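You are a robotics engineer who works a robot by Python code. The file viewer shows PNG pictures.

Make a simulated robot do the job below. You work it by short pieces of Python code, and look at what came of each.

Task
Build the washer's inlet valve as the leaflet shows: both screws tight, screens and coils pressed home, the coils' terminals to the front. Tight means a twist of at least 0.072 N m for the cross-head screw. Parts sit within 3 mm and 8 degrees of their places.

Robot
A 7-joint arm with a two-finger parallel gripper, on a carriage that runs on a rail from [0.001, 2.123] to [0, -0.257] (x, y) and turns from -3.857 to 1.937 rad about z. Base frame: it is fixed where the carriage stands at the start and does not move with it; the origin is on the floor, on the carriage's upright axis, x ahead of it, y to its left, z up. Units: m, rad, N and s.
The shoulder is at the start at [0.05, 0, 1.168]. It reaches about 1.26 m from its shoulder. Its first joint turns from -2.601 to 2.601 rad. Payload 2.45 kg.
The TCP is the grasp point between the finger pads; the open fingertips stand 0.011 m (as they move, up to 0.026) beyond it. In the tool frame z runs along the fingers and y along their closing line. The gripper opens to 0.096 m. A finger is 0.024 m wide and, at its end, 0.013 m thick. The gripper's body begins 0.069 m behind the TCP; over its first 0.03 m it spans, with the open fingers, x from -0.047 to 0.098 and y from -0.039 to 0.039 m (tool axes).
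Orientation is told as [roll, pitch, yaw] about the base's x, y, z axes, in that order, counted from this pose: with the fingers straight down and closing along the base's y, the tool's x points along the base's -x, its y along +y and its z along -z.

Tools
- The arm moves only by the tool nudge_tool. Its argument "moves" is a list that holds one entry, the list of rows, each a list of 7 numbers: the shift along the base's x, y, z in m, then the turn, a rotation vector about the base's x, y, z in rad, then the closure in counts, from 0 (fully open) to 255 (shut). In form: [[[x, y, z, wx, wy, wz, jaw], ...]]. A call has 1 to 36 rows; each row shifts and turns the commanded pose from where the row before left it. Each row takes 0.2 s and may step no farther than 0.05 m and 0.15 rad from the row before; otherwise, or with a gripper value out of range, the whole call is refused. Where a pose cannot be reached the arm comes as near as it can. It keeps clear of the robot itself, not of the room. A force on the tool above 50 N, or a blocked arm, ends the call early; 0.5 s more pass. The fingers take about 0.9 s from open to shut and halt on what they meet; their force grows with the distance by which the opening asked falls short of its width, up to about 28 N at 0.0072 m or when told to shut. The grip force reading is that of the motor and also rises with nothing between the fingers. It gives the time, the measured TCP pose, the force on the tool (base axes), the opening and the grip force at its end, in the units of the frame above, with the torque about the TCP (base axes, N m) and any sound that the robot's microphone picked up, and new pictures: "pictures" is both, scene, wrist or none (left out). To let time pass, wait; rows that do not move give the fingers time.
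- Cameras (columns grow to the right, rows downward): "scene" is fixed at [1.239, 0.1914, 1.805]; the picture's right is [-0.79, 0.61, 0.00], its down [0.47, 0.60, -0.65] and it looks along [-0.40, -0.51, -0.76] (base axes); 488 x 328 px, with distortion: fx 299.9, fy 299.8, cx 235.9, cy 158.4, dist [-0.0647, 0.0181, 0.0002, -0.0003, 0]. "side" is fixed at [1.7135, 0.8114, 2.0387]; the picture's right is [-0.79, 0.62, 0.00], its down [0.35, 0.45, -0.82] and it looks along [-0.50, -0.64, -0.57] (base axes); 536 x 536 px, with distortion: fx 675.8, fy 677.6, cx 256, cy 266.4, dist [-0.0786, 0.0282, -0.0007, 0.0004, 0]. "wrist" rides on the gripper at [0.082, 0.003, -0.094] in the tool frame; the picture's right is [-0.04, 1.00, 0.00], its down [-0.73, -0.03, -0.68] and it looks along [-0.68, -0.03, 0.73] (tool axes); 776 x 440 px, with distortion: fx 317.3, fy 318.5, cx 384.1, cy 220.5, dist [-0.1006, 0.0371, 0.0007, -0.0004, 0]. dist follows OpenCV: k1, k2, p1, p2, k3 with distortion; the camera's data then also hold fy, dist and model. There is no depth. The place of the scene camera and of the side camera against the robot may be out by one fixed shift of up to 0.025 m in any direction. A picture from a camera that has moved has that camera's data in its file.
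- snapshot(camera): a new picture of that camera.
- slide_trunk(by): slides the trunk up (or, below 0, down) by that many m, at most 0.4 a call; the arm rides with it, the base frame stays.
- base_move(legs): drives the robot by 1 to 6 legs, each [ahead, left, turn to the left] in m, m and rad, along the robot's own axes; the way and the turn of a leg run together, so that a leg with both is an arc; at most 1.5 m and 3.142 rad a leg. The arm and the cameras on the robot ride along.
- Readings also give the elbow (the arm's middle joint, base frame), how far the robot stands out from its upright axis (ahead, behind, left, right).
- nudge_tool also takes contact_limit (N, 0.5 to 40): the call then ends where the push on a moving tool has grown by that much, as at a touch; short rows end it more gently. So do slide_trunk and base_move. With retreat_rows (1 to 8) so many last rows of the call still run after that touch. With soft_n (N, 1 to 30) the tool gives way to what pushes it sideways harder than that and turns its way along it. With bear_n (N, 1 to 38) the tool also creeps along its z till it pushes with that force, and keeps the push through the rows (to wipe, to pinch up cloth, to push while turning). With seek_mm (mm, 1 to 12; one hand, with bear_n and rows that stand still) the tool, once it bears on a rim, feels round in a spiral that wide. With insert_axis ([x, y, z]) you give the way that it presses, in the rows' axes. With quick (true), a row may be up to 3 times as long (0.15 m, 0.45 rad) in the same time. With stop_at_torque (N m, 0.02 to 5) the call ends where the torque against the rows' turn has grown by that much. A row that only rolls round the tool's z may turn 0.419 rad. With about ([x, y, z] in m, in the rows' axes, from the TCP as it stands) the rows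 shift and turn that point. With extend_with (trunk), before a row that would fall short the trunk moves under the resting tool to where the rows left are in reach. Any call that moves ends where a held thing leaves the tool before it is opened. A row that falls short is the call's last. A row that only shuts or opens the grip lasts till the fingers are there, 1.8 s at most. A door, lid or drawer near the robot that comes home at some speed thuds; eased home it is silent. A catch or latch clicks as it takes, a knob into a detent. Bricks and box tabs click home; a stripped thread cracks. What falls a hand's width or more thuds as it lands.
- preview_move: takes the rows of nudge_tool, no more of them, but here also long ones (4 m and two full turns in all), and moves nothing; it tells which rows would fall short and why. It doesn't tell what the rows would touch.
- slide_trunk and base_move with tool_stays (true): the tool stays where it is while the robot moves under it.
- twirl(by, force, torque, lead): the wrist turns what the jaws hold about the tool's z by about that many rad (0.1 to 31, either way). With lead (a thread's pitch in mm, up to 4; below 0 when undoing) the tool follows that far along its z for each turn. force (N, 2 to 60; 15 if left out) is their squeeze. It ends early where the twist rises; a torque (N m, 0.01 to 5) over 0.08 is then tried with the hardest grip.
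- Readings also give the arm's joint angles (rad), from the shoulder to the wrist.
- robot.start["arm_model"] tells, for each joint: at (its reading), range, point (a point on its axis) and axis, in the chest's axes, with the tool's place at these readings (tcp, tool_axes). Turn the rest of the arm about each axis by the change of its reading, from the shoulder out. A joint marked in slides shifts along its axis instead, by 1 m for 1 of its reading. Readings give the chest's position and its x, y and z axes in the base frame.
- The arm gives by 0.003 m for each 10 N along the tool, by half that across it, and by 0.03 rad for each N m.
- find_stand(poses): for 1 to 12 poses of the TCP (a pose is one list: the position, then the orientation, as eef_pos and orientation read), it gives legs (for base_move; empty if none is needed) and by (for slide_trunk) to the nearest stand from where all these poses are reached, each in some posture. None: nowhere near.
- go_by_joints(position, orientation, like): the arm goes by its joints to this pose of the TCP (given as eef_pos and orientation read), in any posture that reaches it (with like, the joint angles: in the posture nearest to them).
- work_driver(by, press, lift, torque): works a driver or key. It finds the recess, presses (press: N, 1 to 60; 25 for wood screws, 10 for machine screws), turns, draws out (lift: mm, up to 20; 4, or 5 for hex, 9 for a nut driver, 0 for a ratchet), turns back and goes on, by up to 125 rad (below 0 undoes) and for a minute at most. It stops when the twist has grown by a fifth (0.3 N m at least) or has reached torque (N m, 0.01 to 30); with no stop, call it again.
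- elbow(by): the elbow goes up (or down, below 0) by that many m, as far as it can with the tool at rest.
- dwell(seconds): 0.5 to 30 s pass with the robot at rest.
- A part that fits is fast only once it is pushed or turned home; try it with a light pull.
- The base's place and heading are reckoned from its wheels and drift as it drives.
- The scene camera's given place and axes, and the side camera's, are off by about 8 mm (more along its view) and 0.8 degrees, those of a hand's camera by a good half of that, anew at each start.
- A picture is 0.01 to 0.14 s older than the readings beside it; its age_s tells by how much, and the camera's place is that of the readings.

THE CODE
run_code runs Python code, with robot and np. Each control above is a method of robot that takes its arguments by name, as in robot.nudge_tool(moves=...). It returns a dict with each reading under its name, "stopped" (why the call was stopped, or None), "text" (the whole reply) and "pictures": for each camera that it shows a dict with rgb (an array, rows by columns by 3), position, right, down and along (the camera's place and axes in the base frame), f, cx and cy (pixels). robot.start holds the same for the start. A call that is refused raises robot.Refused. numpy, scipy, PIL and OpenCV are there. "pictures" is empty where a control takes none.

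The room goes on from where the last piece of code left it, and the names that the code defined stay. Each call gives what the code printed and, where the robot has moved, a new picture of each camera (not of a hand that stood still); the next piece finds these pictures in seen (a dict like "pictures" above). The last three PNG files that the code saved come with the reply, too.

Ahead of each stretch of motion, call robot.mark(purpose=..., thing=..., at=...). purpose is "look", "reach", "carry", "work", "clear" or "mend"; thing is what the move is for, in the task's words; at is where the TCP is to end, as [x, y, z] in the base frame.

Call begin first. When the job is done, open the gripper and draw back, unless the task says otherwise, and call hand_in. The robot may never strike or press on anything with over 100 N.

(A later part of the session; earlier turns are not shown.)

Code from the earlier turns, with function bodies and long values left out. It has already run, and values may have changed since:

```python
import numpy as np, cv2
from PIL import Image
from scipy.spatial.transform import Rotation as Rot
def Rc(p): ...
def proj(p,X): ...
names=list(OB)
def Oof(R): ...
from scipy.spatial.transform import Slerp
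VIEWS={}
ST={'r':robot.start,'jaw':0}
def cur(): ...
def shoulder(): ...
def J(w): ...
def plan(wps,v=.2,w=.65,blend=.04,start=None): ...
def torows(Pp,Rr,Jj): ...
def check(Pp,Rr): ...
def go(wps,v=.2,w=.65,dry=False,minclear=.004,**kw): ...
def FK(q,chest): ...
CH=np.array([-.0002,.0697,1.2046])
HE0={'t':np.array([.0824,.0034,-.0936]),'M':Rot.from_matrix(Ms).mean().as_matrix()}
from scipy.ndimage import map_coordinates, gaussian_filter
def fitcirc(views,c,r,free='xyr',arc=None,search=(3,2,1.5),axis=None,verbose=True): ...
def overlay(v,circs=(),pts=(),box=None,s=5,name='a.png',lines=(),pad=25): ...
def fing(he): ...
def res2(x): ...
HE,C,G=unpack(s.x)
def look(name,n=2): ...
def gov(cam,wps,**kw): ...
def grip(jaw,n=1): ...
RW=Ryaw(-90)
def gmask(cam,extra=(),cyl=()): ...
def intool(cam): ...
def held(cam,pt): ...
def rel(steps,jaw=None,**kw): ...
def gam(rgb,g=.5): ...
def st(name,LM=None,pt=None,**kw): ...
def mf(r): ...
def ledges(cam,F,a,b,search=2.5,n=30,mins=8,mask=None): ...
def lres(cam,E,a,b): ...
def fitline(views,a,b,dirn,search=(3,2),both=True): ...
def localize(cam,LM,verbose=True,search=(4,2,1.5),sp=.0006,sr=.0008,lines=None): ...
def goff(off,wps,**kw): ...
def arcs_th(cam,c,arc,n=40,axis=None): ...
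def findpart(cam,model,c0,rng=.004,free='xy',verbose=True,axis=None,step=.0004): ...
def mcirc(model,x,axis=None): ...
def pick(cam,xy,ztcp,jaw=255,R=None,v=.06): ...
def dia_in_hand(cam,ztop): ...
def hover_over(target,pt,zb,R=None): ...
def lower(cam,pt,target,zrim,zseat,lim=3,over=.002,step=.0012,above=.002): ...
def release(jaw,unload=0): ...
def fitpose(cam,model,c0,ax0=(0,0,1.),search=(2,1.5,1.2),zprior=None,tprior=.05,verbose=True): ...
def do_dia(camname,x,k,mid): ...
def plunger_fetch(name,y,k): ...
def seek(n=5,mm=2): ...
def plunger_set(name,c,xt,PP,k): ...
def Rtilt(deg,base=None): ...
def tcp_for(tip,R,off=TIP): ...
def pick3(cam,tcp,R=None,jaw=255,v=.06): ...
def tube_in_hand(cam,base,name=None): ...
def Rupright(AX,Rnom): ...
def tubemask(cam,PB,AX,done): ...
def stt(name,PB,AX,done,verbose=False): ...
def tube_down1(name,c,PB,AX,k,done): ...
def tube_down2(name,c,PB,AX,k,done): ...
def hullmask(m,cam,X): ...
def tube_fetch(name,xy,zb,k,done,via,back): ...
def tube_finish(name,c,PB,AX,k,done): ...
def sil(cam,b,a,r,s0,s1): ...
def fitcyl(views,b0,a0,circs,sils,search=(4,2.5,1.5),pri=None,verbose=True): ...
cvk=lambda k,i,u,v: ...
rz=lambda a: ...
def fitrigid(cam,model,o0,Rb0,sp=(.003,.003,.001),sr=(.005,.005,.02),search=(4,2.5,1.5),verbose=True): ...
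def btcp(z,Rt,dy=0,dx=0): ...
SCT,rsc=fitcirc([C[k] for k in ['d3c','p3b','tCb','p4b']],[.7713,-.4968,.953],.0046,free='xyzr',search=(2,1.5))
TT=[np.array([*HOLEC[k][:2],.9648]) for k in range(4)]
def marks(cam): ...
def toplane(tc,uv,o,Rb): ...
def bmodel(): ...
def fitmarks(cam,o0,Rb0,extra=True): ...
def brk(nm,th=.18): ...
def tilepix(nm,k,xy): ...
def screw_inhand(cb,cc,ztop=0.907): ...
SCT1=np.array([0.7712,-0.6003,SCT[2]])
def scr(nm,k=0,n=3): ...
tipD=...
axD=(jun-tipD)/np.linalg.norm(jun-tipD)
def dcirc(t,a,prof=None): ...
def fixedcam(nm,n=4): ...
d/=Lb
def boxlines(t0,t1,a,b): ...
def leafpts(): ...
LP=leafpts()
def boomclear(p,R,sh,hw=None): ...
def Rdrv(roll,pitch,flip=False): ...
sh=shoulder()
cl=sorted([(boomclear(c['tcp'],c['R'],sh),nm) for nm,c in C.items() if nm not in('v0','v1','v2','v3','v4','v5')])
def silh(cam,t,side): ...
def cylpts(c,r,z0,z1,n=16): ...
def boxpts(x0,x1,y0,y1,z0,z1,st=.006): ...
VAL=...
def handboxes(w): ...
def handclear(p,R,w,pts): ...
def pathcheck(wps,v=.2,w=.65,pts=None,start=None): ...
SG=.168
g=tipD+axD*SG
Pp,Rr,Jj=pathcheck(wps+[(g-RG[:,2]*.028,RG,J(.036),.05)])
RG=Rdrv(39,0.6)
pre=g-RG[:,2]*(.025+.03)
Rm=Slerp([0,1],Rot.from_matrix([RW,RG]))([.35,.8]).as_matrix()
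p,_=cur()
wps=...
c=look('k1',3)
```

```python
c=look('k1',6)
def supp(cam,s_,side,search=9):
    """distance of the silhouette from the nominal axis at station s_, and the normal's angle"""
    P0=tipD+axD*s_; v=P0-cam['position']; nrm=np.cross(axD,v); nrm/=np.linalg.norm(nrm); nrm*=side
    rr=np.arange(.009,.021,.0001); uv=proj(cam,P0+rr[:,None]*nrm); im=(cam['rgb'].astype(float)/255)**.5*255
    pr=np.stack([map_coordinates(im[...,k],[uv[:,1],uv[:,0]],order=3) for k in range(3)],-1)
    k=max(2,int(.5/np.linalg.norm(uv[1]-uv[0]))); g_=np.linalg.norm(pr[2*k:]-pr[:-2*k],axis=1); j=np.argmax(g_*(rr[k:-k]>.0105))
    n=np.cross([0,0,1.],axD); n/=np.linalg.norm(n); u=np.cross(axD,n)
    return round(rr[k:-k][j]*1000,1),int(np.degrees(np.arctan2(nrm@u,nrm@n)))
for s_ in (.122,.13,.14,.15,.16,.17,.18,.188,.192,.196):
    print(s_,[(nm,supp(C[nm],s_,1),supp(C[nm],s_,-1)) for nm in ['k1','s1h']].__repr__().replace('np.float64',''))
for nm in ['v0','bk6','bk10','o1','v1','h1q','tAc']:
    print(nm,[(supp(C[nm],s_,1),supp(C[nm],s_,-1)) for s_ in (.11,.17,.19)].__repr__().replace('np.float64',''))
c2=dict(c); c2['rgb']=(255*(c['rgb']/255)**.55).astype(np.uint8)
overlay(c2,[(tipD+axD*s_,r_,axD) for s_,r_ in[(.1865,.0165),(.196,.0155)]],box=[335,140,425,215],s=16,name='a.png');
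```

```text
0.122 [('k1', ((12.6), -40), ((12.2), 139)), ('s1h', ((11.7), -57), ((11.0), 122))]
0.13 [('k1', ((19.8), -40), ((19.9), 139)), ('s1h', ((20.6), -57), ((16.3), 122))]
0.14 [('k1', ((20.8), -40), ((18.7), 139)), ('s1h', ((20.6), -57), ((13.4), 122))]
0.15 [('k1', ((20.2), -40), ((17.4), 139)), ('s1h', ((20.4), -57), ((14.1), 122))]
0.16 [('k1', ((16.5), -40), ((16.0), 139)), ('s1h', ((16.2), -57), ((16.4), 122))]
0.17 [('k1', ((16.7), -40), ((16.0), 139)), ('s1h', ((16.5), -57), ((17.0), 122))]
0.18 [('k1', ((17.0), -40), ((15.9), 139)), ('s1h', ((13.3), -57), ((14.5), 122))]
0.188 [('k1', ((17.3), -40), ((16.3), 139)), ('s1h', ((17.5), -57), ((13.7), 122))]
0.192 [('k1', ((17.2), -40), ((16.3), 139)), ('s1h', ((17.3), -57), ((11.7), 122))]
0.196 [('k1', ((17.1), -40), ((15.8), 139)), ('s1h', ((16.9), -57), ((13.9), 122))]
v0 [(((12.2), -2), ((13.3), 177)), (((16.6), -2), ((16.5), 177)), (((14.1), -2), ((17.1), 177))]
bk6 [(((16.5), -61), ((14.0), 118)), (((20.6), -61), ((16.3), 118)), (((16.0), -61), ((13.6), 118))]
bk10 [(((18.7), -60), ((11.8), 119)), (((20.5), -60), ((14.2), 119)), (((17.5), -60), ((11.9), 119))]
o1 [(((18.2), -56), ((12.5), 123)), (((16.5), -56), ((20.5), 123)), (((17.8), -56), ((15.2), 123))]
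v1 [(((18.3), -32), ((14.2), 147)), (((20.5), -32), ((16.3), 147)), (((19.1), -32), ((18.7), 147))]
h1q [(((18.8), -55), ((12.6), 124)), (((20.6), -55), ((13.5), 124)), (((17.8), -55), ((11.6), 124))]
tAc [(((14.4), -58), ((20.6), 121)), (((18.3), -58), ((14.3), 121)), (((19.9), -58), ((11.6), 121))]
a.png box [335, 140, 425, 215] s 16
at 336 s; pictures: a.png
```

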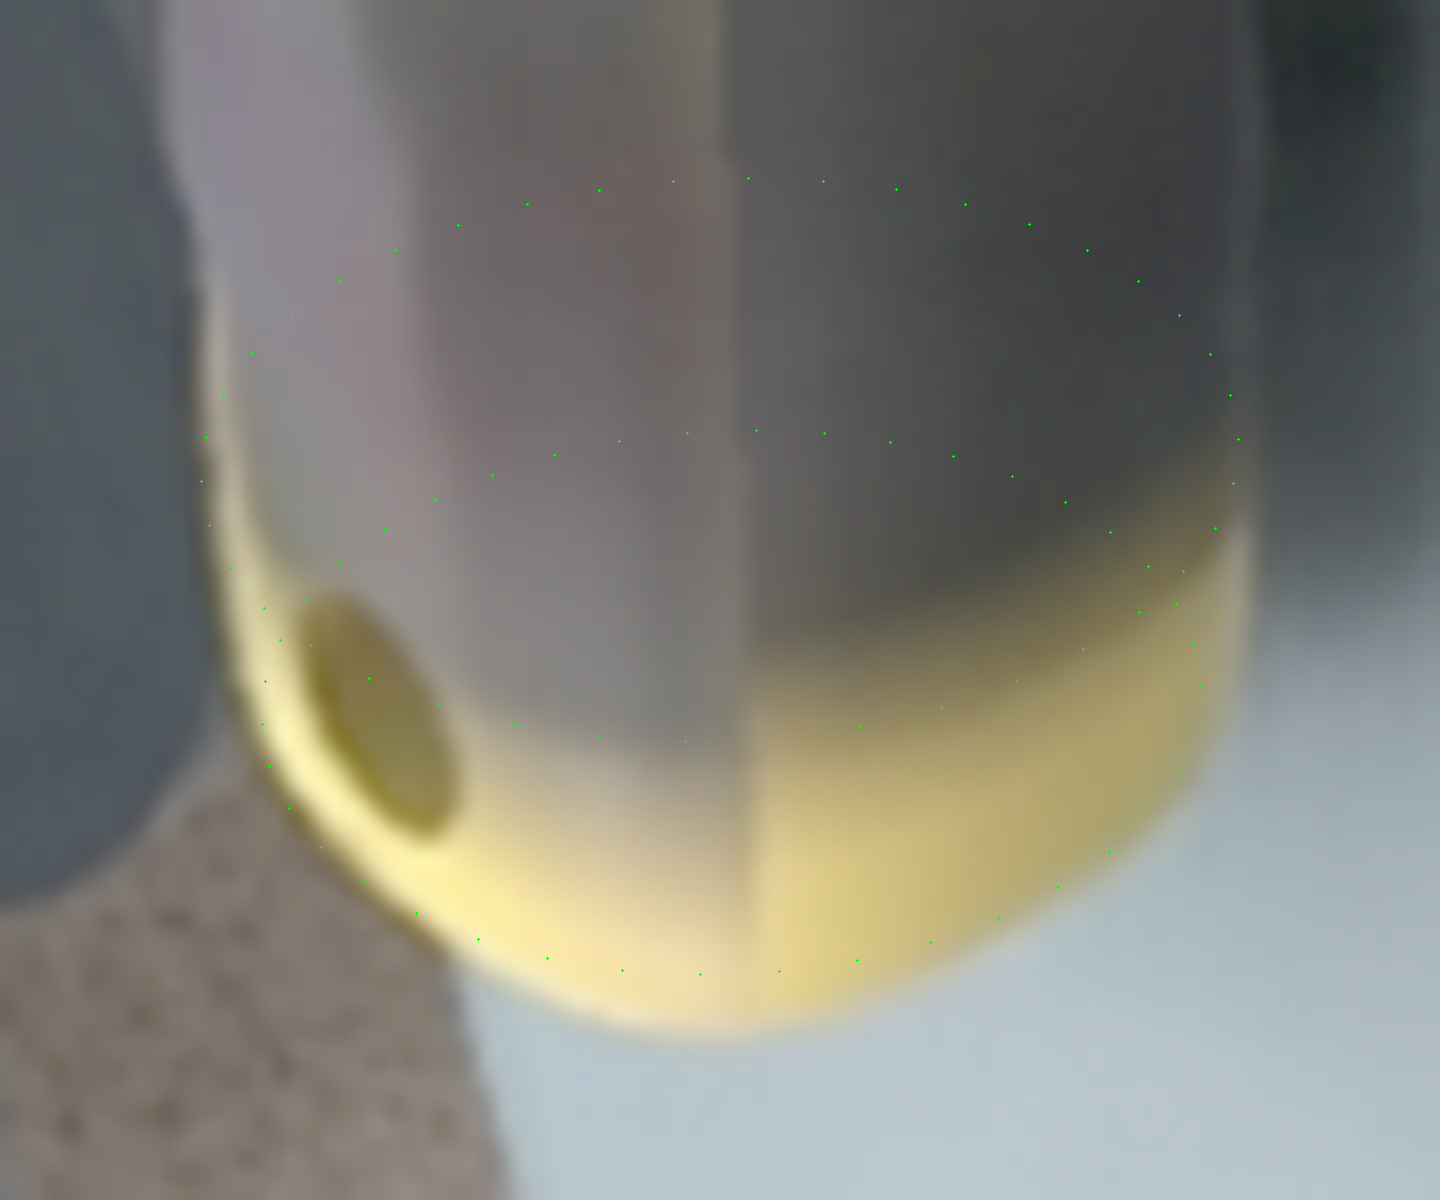

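```python
c=C['k1']; gt=(g-c['tcp'])@c['R']; print(gt.round(4),(axD@c['R']).round(3))
R=c['R']; lat_=R[:,1]*(gt[1]+.0004)
d1=lat_+R[:,2]*(gt[2]-.037); d2=R[:,2]*.012
p,R0=cur(); print(boomclear(p+d1+d2,R0,shoulder()))
r=rel([(d1,4,J(.035)),(d2,8)],contact_limit=2.5)
c=look('k2',3); gt=(g-c['tcp'])@c['R']; print(gt.round(4))
tips=np.array([c['tcp']+c['R']@[x,y,0.025] for x in(-.012,.012) for y in(c['open']/2,c['open']/2+.013)]); print(tips[:,2].round(4))
Image.fromarray(cv2.resize(c['rgb'][60:260,280:480],None,fx=7,fy=7,interpolation=cv2.INTER_LANCZOS4)).save('a.png')
```

```text
[ 0.0005 -0.0007  0.0539] [-1.     0.001 -0.013]
(0.0047, 1.0527)
t 339.1 p [0.8352, -0.7494, 0.9167] o [-0.684, -0.055, -0.128] F [0.7, 0.3, 2.4] T [0.06, 0.0, -0.04] open 0.035 0.0 stop None chest [-0.0002, 0.0688, 1.2042]
  >> ["joints allow a turn about the tool's z of: [3.316, -2.618]"]
[0.0018 0.0209 0.0242]
[0.9004 0.8896 0.8979 0.8871]
at 339 s; pictures: scene, wrist, side, a.png
```

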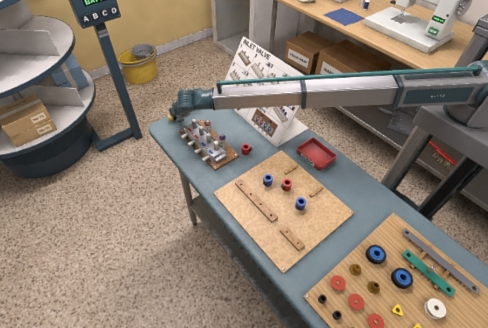

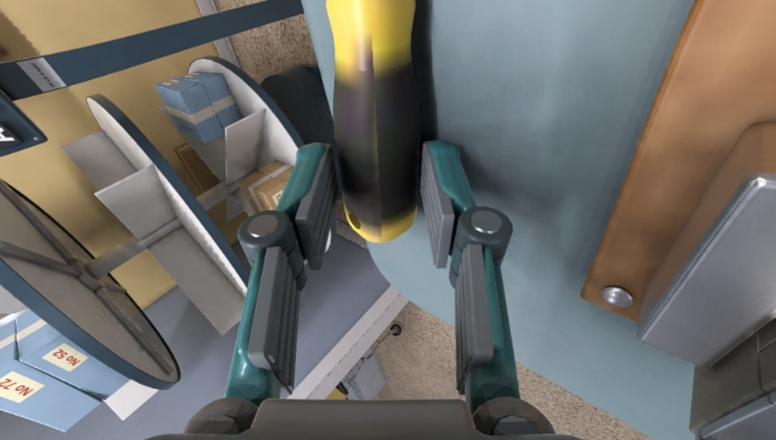

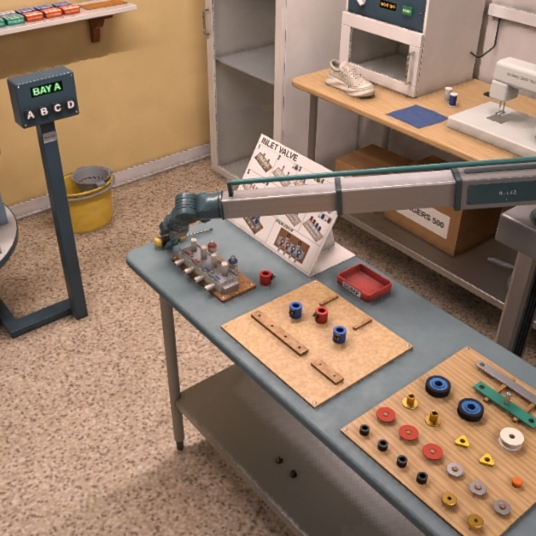

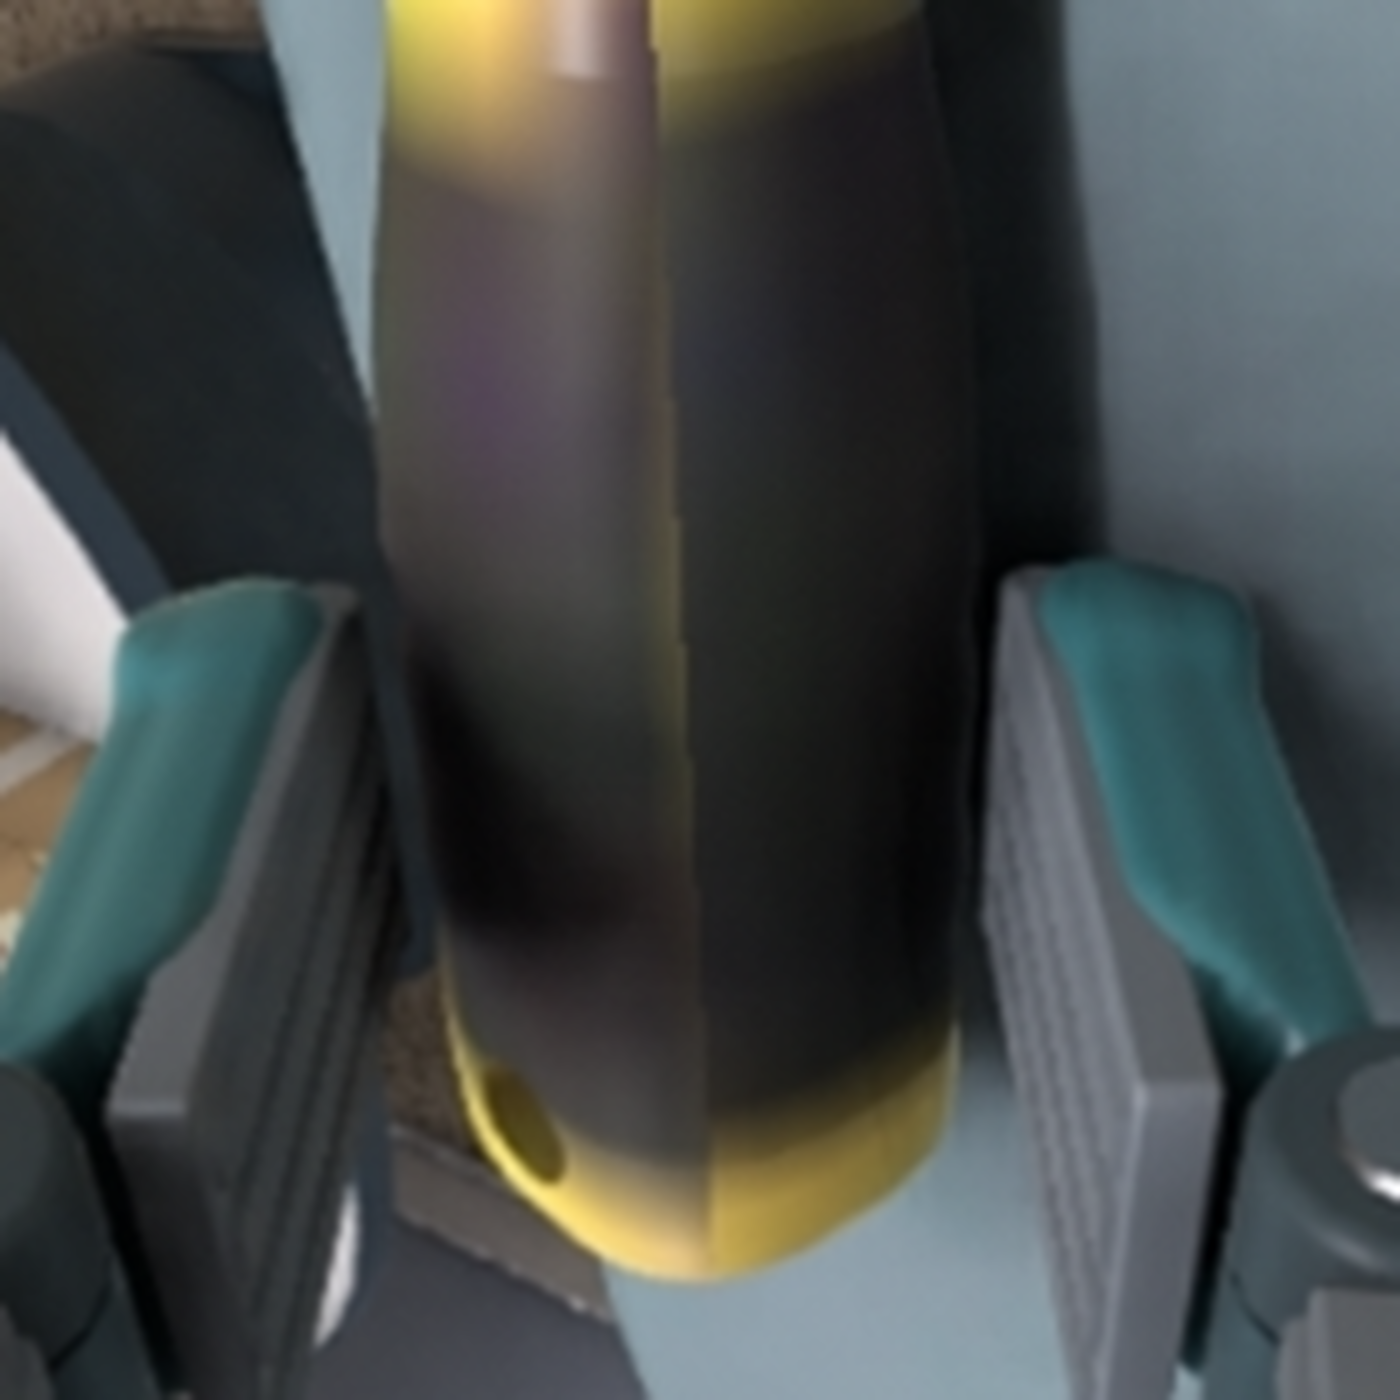

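```python
print(c['tcp'],cur()[0]); print(ST['r']['text'])
```

```text
[ 0.83338774 -0.75719209  0.92736082] [ 0.8352 -0.7494  0.9167]
time_s: 339.1
eef_pos: [0.8352, -0.7494, 0.9167]
orientation: [-0.684, -0.055, -0.128]
force: [0.7, 0.3, 2.4]
wrist_torque: [0.06, 0.0, -0.04]
opening: 0.035
finger_force: 0.0
joint angles: [0.71, 1.457, 0.297, 0.297, -0.607, -1.086, -0.375]
elbow: [0.768, -0.5504, 1.0979]
joints allow a turn about the tool's z of: [3.316, -2.618]
trunk travel left (down, up): [-0.71, 0.0]
robot x, y, heading: [0.002, 0.0664, -0.0]
stands out: [0.895, 0.219, 2.264, 0.859]
chest position: [-0.0002, 0.0688, 1.2042]
chest axes: [[1.0, 0.0001, 0.0001], [-0.0001, 1.0, -0.0002], [-0.0001, 0.0002, 1.0]]
at 339 s; pictures: none, as the robot has not moved
```

```python
for nm in ['k1','k2']:
    v=VIEWS[nm]; R2=Rc(v)@HE0['M'].T; pf,Rf=FK(v['q'],CH)
    print(nm,v['tcp'],(v['position']-R2@HE0['t']).round(4),pf.round(4),Rot.from_matrix(R2@v['R'].T).as_rotvec().round(4),Rot.from_matrix(Rf@v['R'].T).as_rotvec().round(4),v['q'])
```

```text
k1 [ 0.8355 -0.7317  0.9383] [ 0.8364 -0.7324  0.9382] [ 0.8356 -0.7312  0.9383] [-0.0025  0.0005 -0.0027] [-0.0007 -0.0006 -0.0008] [0.698, 1.477, 0.29, 0.29, -0.595, -1.108, -0.379]
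k2 [ 0.8352 -0.7494  0.9167] [ 0.8355 -0.7483  0.9179] [ 0.8353 -0.7495  0.917 ] [0.6775 0.0135 0.1385] [0.679  0.0137 0.1377] [0.71, 1.457, 0.297, 0.297, -0.607, -1.086, -0.375]
at 339 s; pictures: none, as the robot has not moved
```

```python
R0=np.diag([-1.,1.,-1.])
import types
used=set()
for k_,f_ in list(globals().items()):
    if isinstance(f_,types.FunctionType):
        def names(co):
            s_=set(co.co_names)
            for x_ in co.co_consts:
                if isinstance(x_,types.CodeType): s_|=names(x_)
            return s_
        used|={n_ for n_ in names(f_.__code__) if n_ in globals() and not callable(globals()[n_]) and not isinstance(globals()[n_],types.ModuleType)}
print(sorted(used))
c=look('k2',3); gt=(g-c['tcp'])@c['R']; print(c['tcp'].round(4),gt.round(4))
tips=np.array([c['tcp']+c['R']@[x,y,0.025] for x in(-.012,.012) for y in(c['open']/2,c['open']/2+.013)]); print(tips[:,2].round(4))
```

```text
['AM', 'C', 'CF', 'CH', 'FING', 'HE', 'HE0', 'HOLE', 'HOLEC', 'HS', 'HUB', 'INTR', 'LEAF', 'LN', 'LOG', 'LP', 'LT', 'LT2', 'LV', 'LVA', 'MD2', 'MDIAT', 'MK', 'MPL', 'MT', 'MTH', 'OB', 'OBS', 'OBT', 'PR', 'PROF', 'PSCR', 'PT', 'R', 'R0', 'RBT', 'RH', 'RW', 'S0', 'SCT', 'SH', 'ST', 'TB', 'TIP', 'TT', 'VAL', 'VIEWS', 'W', 'WL', 'ZF', 'ZH', 'ZP', 'ZV', 'axD', 'c_', 'cn', 'd', 'lat', 'pn', 'r_', 'res', 'rf', 'robot', 'rsc', 'sh', 'tiles', 'tipD', 'up', 'vn', 'x']
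[ 0.8353 -0.749   0.9172] [ 0.0009 -0.0003  0.0268]
[0.8875 0.8793 0.8862 0.878 ]
at 339 s; pictures: none, as the robot has not moved
```

```python
r=rel([((0,0,-0.0004),1,J(.0305))])
r=grip(J(.0275))
c=look('k3',3)
Image.fromarray(np.hstack([cv2.resize(C[n_]['rgb'][0:260,310:450],None,fx=5,fy=5,interpolation=cv2.INTER_LANCZOS4) for n_ in ['k2','k3']])).save('a.png')
```

```text
t 339.7 p [0.8337, -0.7499, 0.9162] o [-0.684, -0.055, -0.128] F [0.6, 0.2, 1.6] T [-0.05, 0.01, -0.01] open 0.0309 0.9 stop None chest [-0.0001, 0.0687, 1.2042]
  >> ["joints allow a turn about the tool's z of: [3.316, -2.618]"]
t 340.3 p [0.8337, -0.7498, 0.9161] o [-0.688, -0.055, -0.126] F [0.7, 0.0, 3.5] T [-0.04, 0.05, 0.01] open 0.0309 12.2 stop None chest [-0.0002, 0.0687, 1.2042]
  >> ['mean force: [0.51, 0.0, 2.67]', "joints allow a turn about the tool's z of: [3.316, -2.618]"]
at 340 s; pictures: scene, wrist, side, a.png
```

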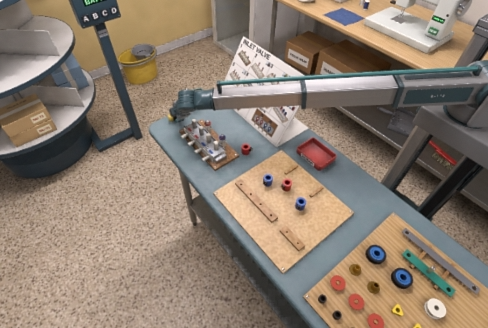

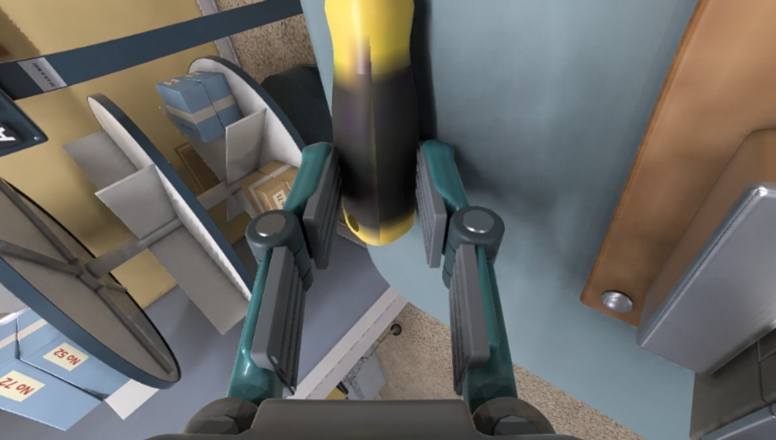

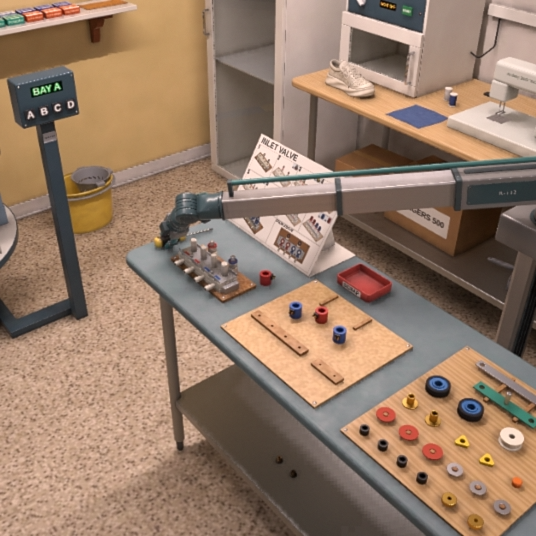

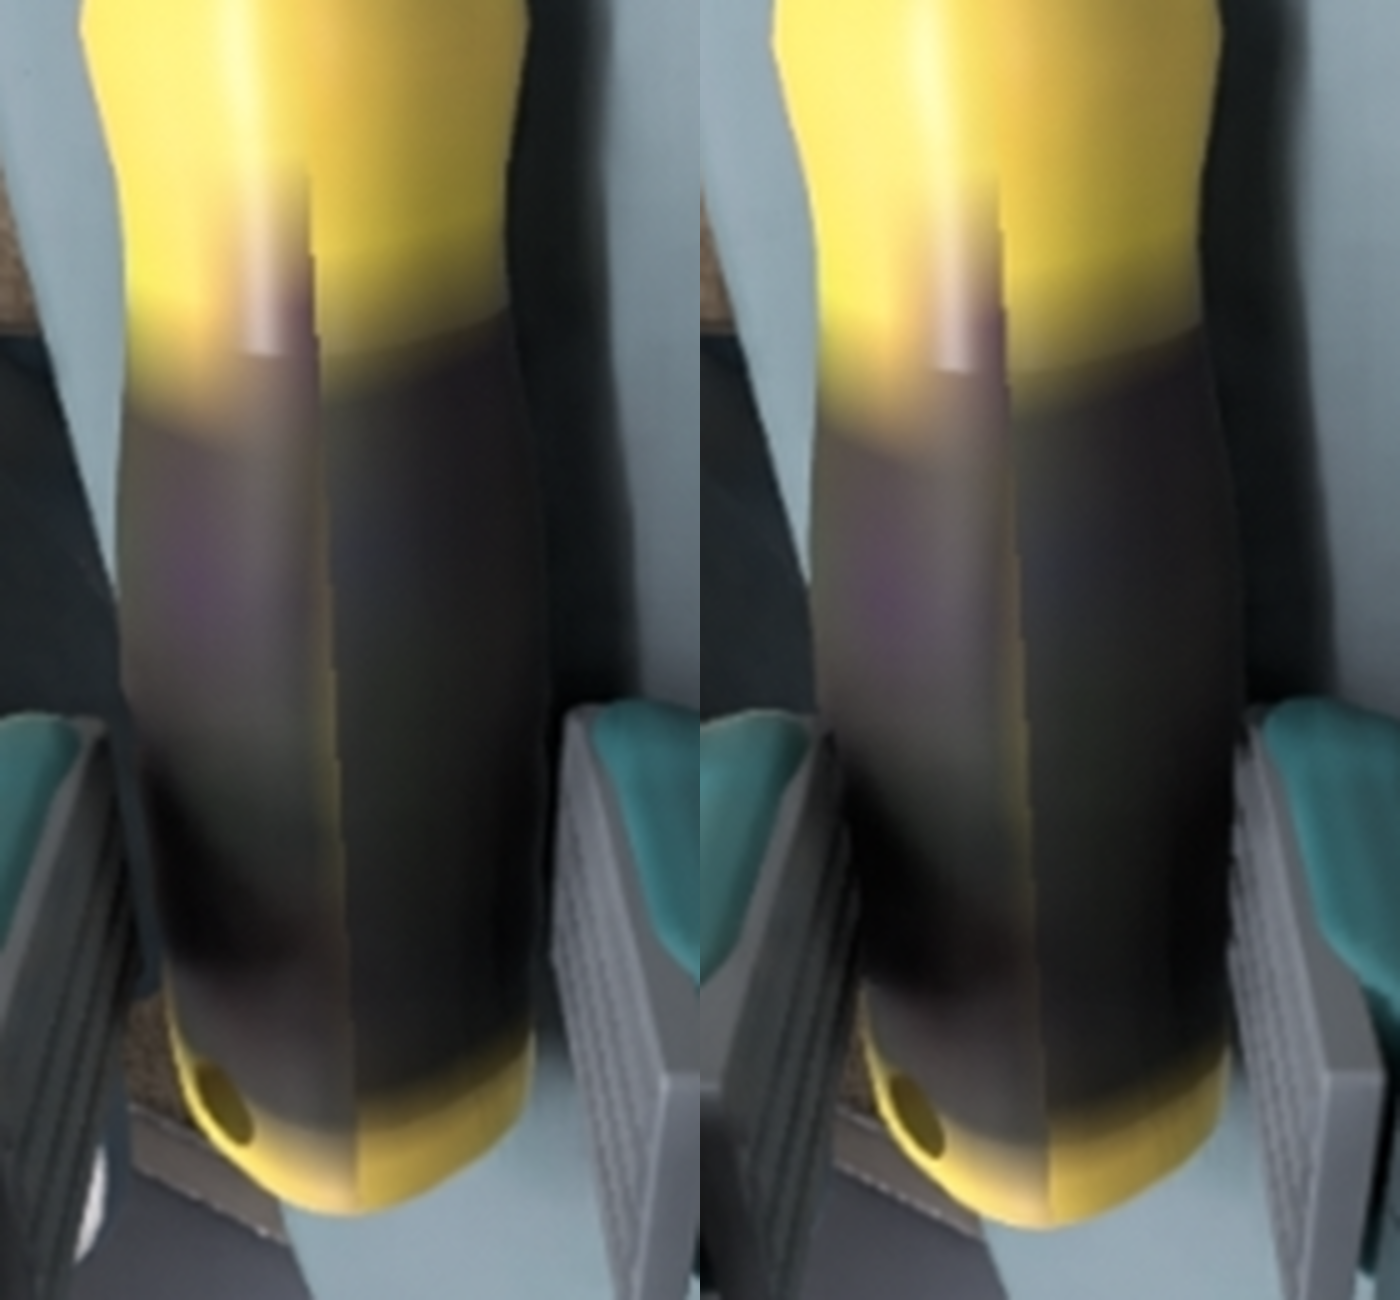

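```python
robot.mark(purpose='carry',thing='screwdriver',at=[0.87,-0.35,0.93])
r=rel([((0,0.0005,0.002),1,J(.0245)),((0,0.004,0.009),3),((0,0,0),3)])
c=look('k4',3)
Image.fromarray(np.hstack([cv2.resize(C[n_]['rgb'][0:260,310:450],None,fx=5,fy=5,interpolation=cv2.INTER_LANCZOS4) for n_ in ['k3','k4']])).save('a.png')
```

```text
t 341.8 p [0.8342, -0.7448, 0.9266] o [-0.678, -0.06, -0.129] F [-0.1, -0.1, -1.2] T [-0.02, -0.05, 0.0] open 0.0309 21.2 stop None chest [-0.0, 0.0685, 1.2042]
  >> ['mean force: [0.02, -0.13, -0.62]', "joints allow a turn about the tool's z of: [3.316, -2.618]"]
at 342 s; pictures: scene, wrist, side, a.png
```

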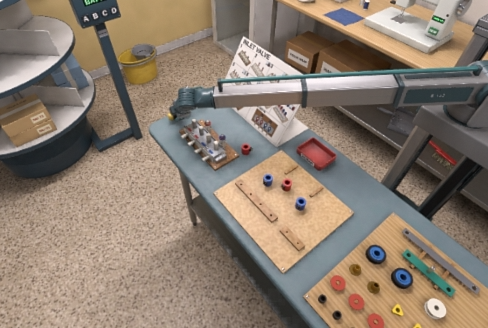

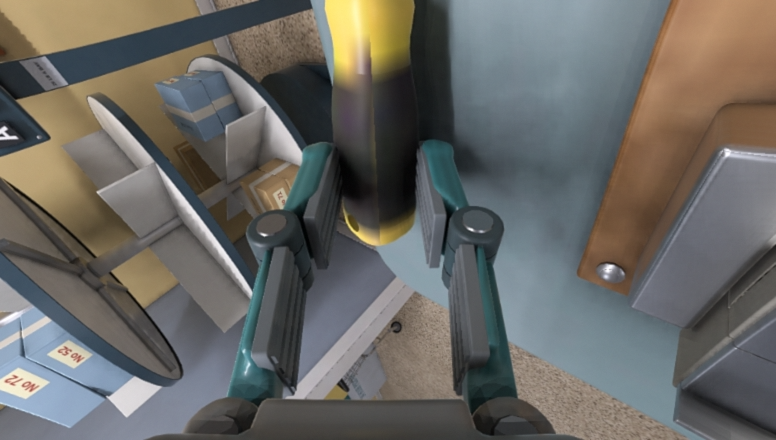

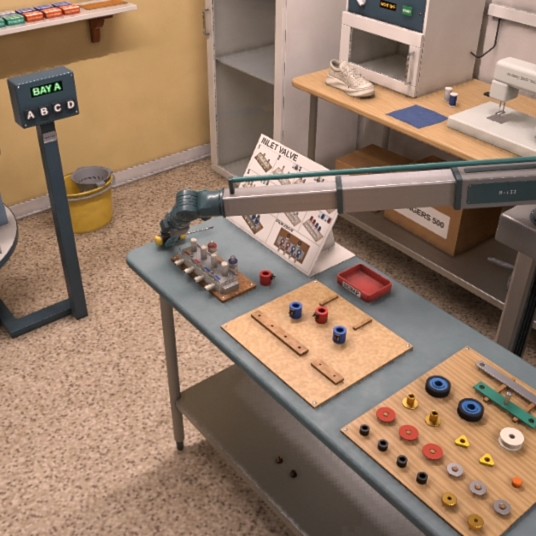

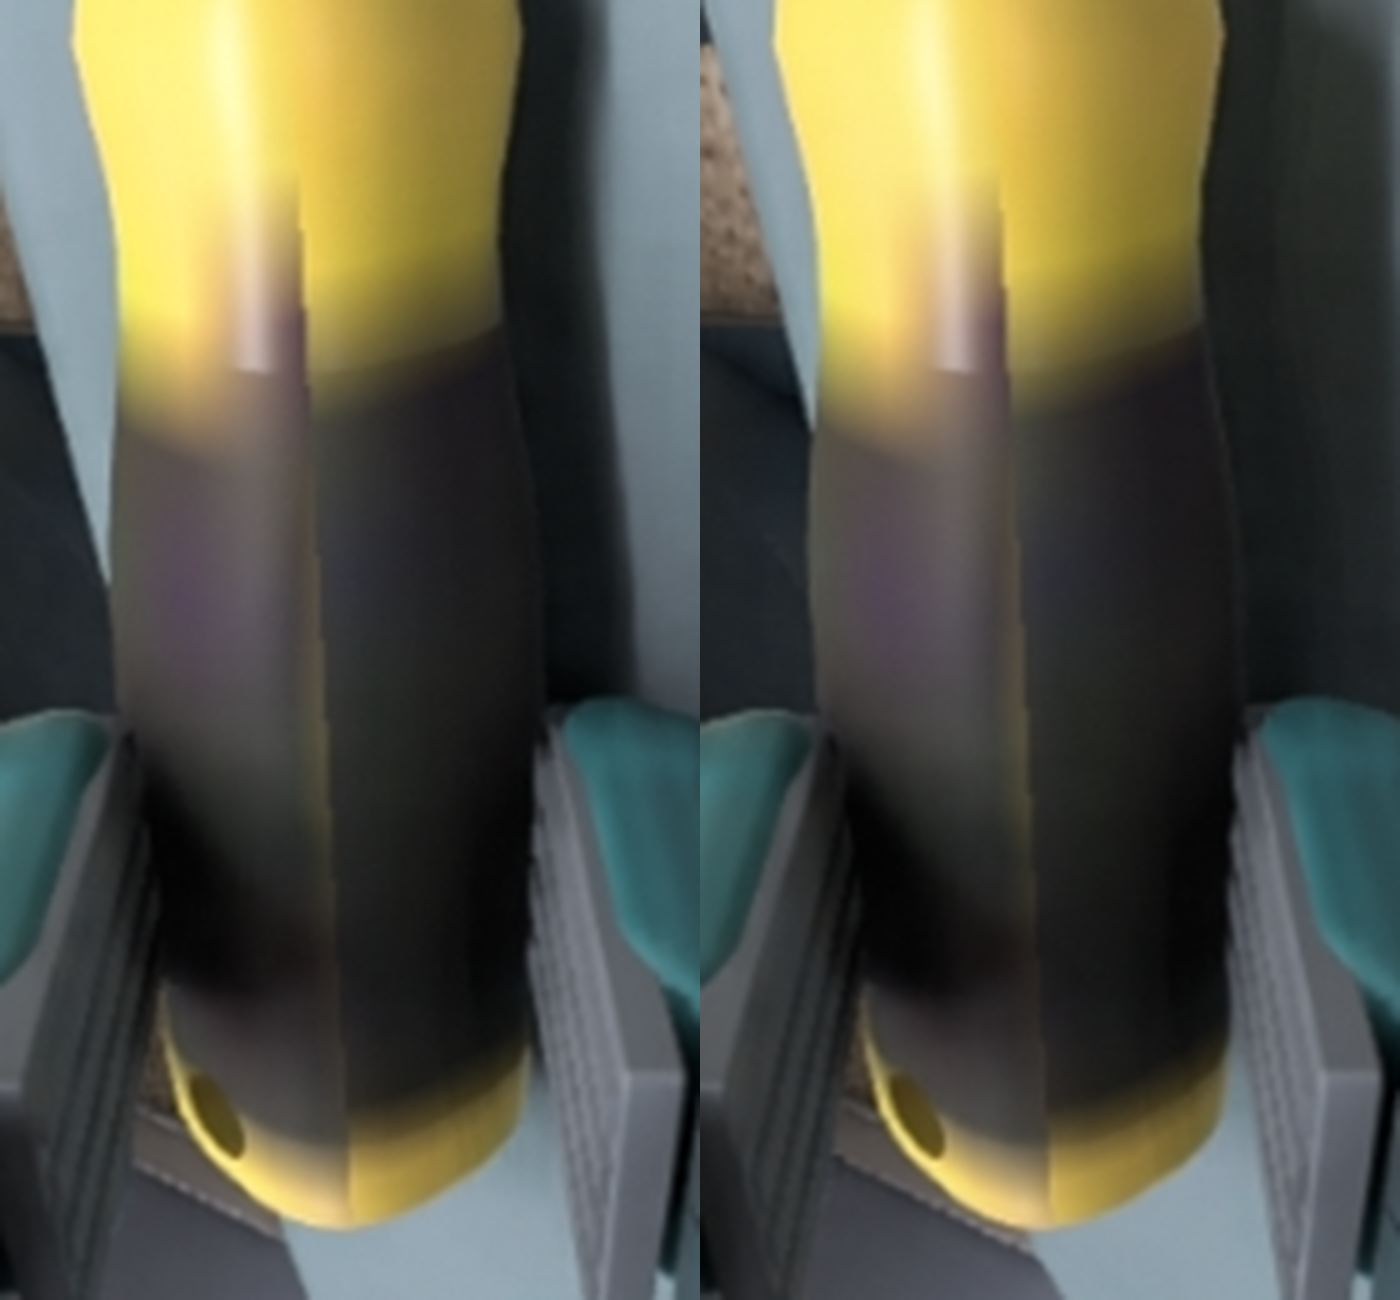

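```python
def ortho(cam,z,x0=.35,x1=1.0,y0=-.85,y1=.15,ppm=1400):
    xs=np.arange(x0,x1,1/ppm); ys=np.arange(y0,y1,1/ppm); X,Y=np.meshgrid(xs,ys,indexing='ij')
    P_=np.c_[X.ravel(),Y.ravel(),np.full(X.size,z)]; q=(P_-cam['position'])@Rc(cam); uv=proj(cam,P_); uv[(q[:,2]<.02)|(np.hypot(q[:,0],q[:,1])>1.6*q[:,2])]=-10
    im=cv2.remap(cam['rgb'],uv[:,0].reshape(X.shape).astype(np.float32),uv[:,1].reshape(X.shape).astype(np.float32),cv2.INTER_CUBIC)
    for x_ in np.arange(np.ceil(x0*20)/20,x1,.05): cv2.line(im,(0,int((x_-x0)*ppm)),(im.shape[1],int((x_-x0)*ppm)),(0,255,0),1); cv2.putText(im,'%.2f'%x_,(0,int((x_-x0)*ppm)-2),0,.5,(255,0,0),1)
    for y_ in np.arange(np.ceil(y0*20)/20,y1,.05): cv2.line(im,(int((y_-y0)*ppm),0),(int((y_-y0)*ppm),im.shape[0]),(0,255,0),1); cv2.putText(im,'%.2f'%y_,(int((y_-y0)*ppm)+2,12),0,.45,(255,0,0),1)
    return im
cs=fixedcam('side')
Image.fromarray(ortho(cs,.888)).save('a.png')
Image.fromarray(ortho(C['b0'],.888,x0=.55,x1=1.0,y0=-.5,y1=.05,ppm=2400)).save('b.png')
Image.fromarray(ortho(C['s2h'],.881,x0=.8,x1=1.02,y0=-.75,y1=-.38,ppm=3000)).save('c.png')
```

```text
at 342 s; pictures: a.png, b.png, c.png
```

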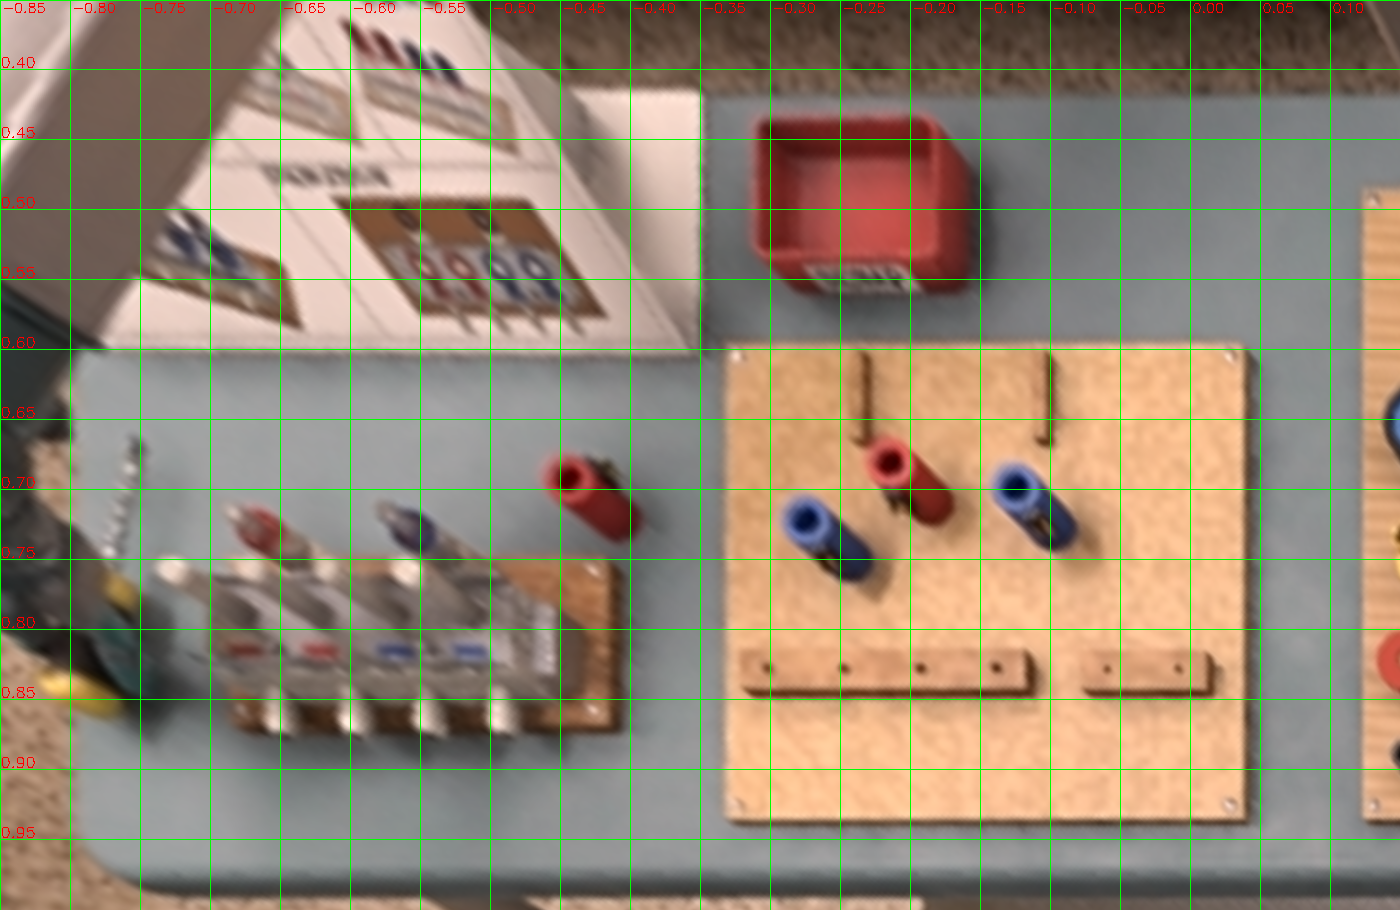

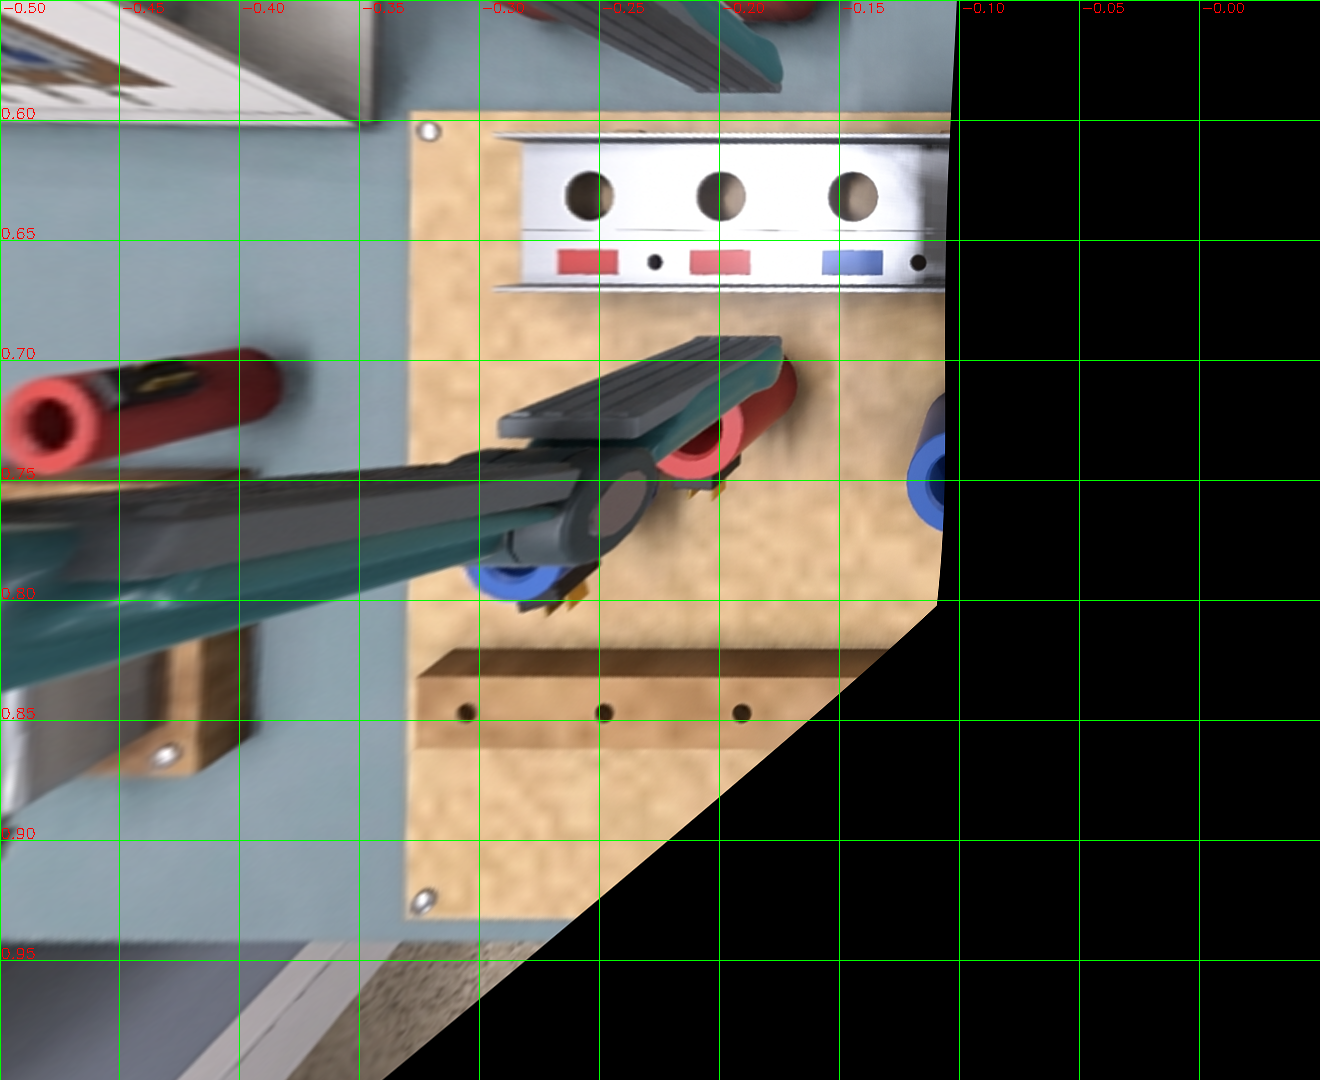

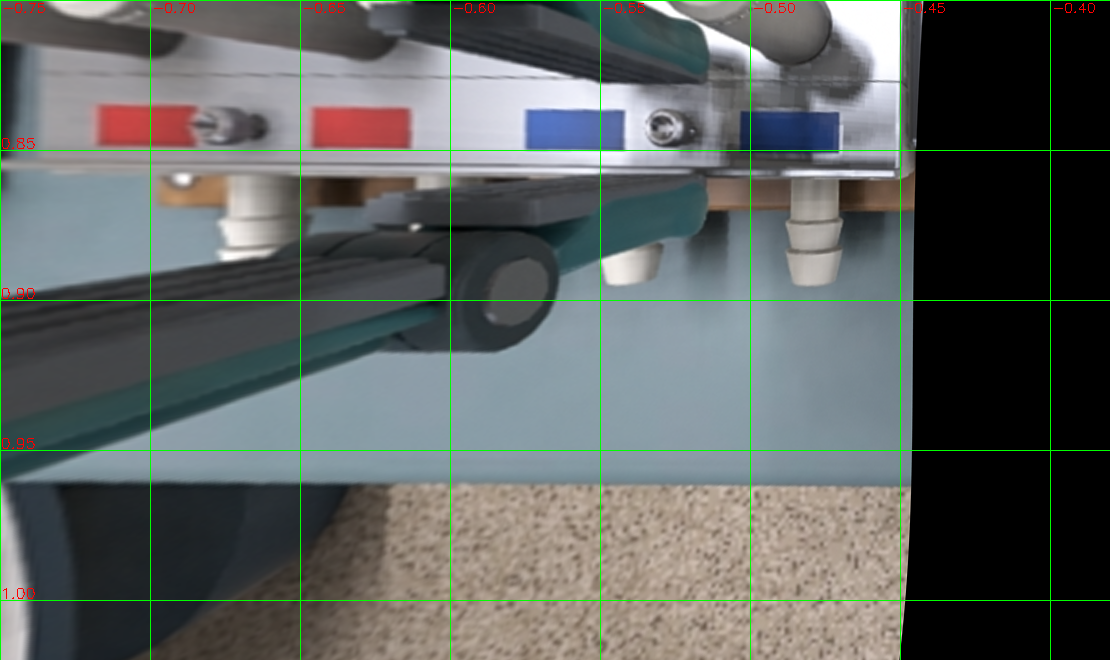

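```python
GT=np.array([-.0008,0,.0268]); AT=np.array([-1,0,-.013]); AT/=np.linalg.norm(AT)
RS=Rot.from_rotvec([0,0,-np.arctan2(axD[1],axD[0])]).as_matrix()@Rdrv(0,0.7)
print(Oof(RS),RS@AT)
p,R=cur(); gS=np.array([0.893,-0.368,0.8966]); pS=gS-RS@GT
Rm=Slerp([0,1],Rot.from_matrix([R,RS]))([.15,.55,.95]).as_matrix()
wps=[(p+[0,0.025,0.045],R,None,.09),(np.array([0.84,-0.675,1.025]),Rm[0],None,.15),(np.array([0.86,-0.55,1.04]),Rm[1],None),(np.array([0.888,-0.41,1.025]),Rm[2],None),(pS+[0,0,.05],RS,None,.14),(pS+[0,0,.006],RS,None,.08)]
Pp,Rr,Jj=pathcheck(wps)
def drvclear(p,R,GT,AT,SG,pts):
    t0=p+R@(GT-AT*SG); a=R@AT; q=pts-t0; s_=np.clip(q@a,0,.203); return (np.linalg.norm(q-s_[:,None]*a,axis=1)-np.where(s_>.097,.017,.003)).min()
COIL=np.vstack([cylpts(c_,.03,.885,.92) for c_ in[(0.7135,-0.418),(0.710,-0.186),(0.752,-0.244),(0.7273,-0.099)]])
print([int(1000*drvclear(p_,R_,GT,AT,SG,np.vstack([VAL,COIL,LP]))) for p_,R_ in zip(Pp,Rr)])
```

```text
[ 9.77669701e-19 -5.44688881e-02  1.30123841e-17] [9.97724887e-01 1.53041686e-17 6.74169822e-02]
19 rows boom (0.0091, 1.0475, 0.9372) hand [11 14 23 27 30 29 36 30 39 49 51 52 57 63 54 52 49 38 27 24]
[53, 51, 49, 51, 49, 49, 42, 24, 25, 27, 26, 22, 18, 36, 42, 25, 19, 19, 19, 19]
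at 342 s; pictures: none, as the robot has not moved
```

```python
robot.mark(purpose='carry',thing='screwdriver',at=pS.round(4).tolist())
wps[1]=(np.array([0.84,-0.678,1.03]),Rm[0],None,.15); wps[2]=(np.array([0.86,-0.55,1.05]),Rm[1],None); wps[3]=(np.array([0.888,-0.405,1.035]),Rm[2],None)
r=go(wps)
if not r['stopped']:
    r=rel([((0,0,-0.008),6)],contact_limit=2)
c=look('k5',3)
Image.fromarray(np.hstack([cv2.resize(C[n_]['rgb'][0:260,310:450],None,fx=5,fy=5,interpolation=cv2.INTER_LANCZOS4) for n_ in ['k4','k5']])).save('a.png')
```

```text
t 346.4 p [0.8914, -0.3672, 0.9305] o [-0.001, -0.055, 0.0] F [-0.9, -0.4, -0.6] T [0.0, -0.05, -0.03] open 0.0309 21.5 stop None chest [0.0001, 0.0685, 1.2042]
  >> ["joints allow a turn about the tool's z of: [3.491, -2.443]"]
t 348.2 p [0.8911, -0.3673, 0.9251] o [-0.003, -0.053, 0.0] F [-0.6, 0.1, 0.3] T [-0.01, 0.0, -0.01] open 0.0309 21.6 stop stopped in row 6: the force on the tool changed by as much as was asked; the commanded pose now lies on the row's line, as far along as the tool got chest [-0.0, 0.0686, 1.2041]
  >> ["joints allow a turn about the tool's z of: [3.491, -2.443]", "stopped in row 6: the force on the tool changed by as much as was asked; the commanded pose now lies on the row's line, as far along as the tool got"]
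at 348 s; pictures: scene, wrist, side, a.png
```

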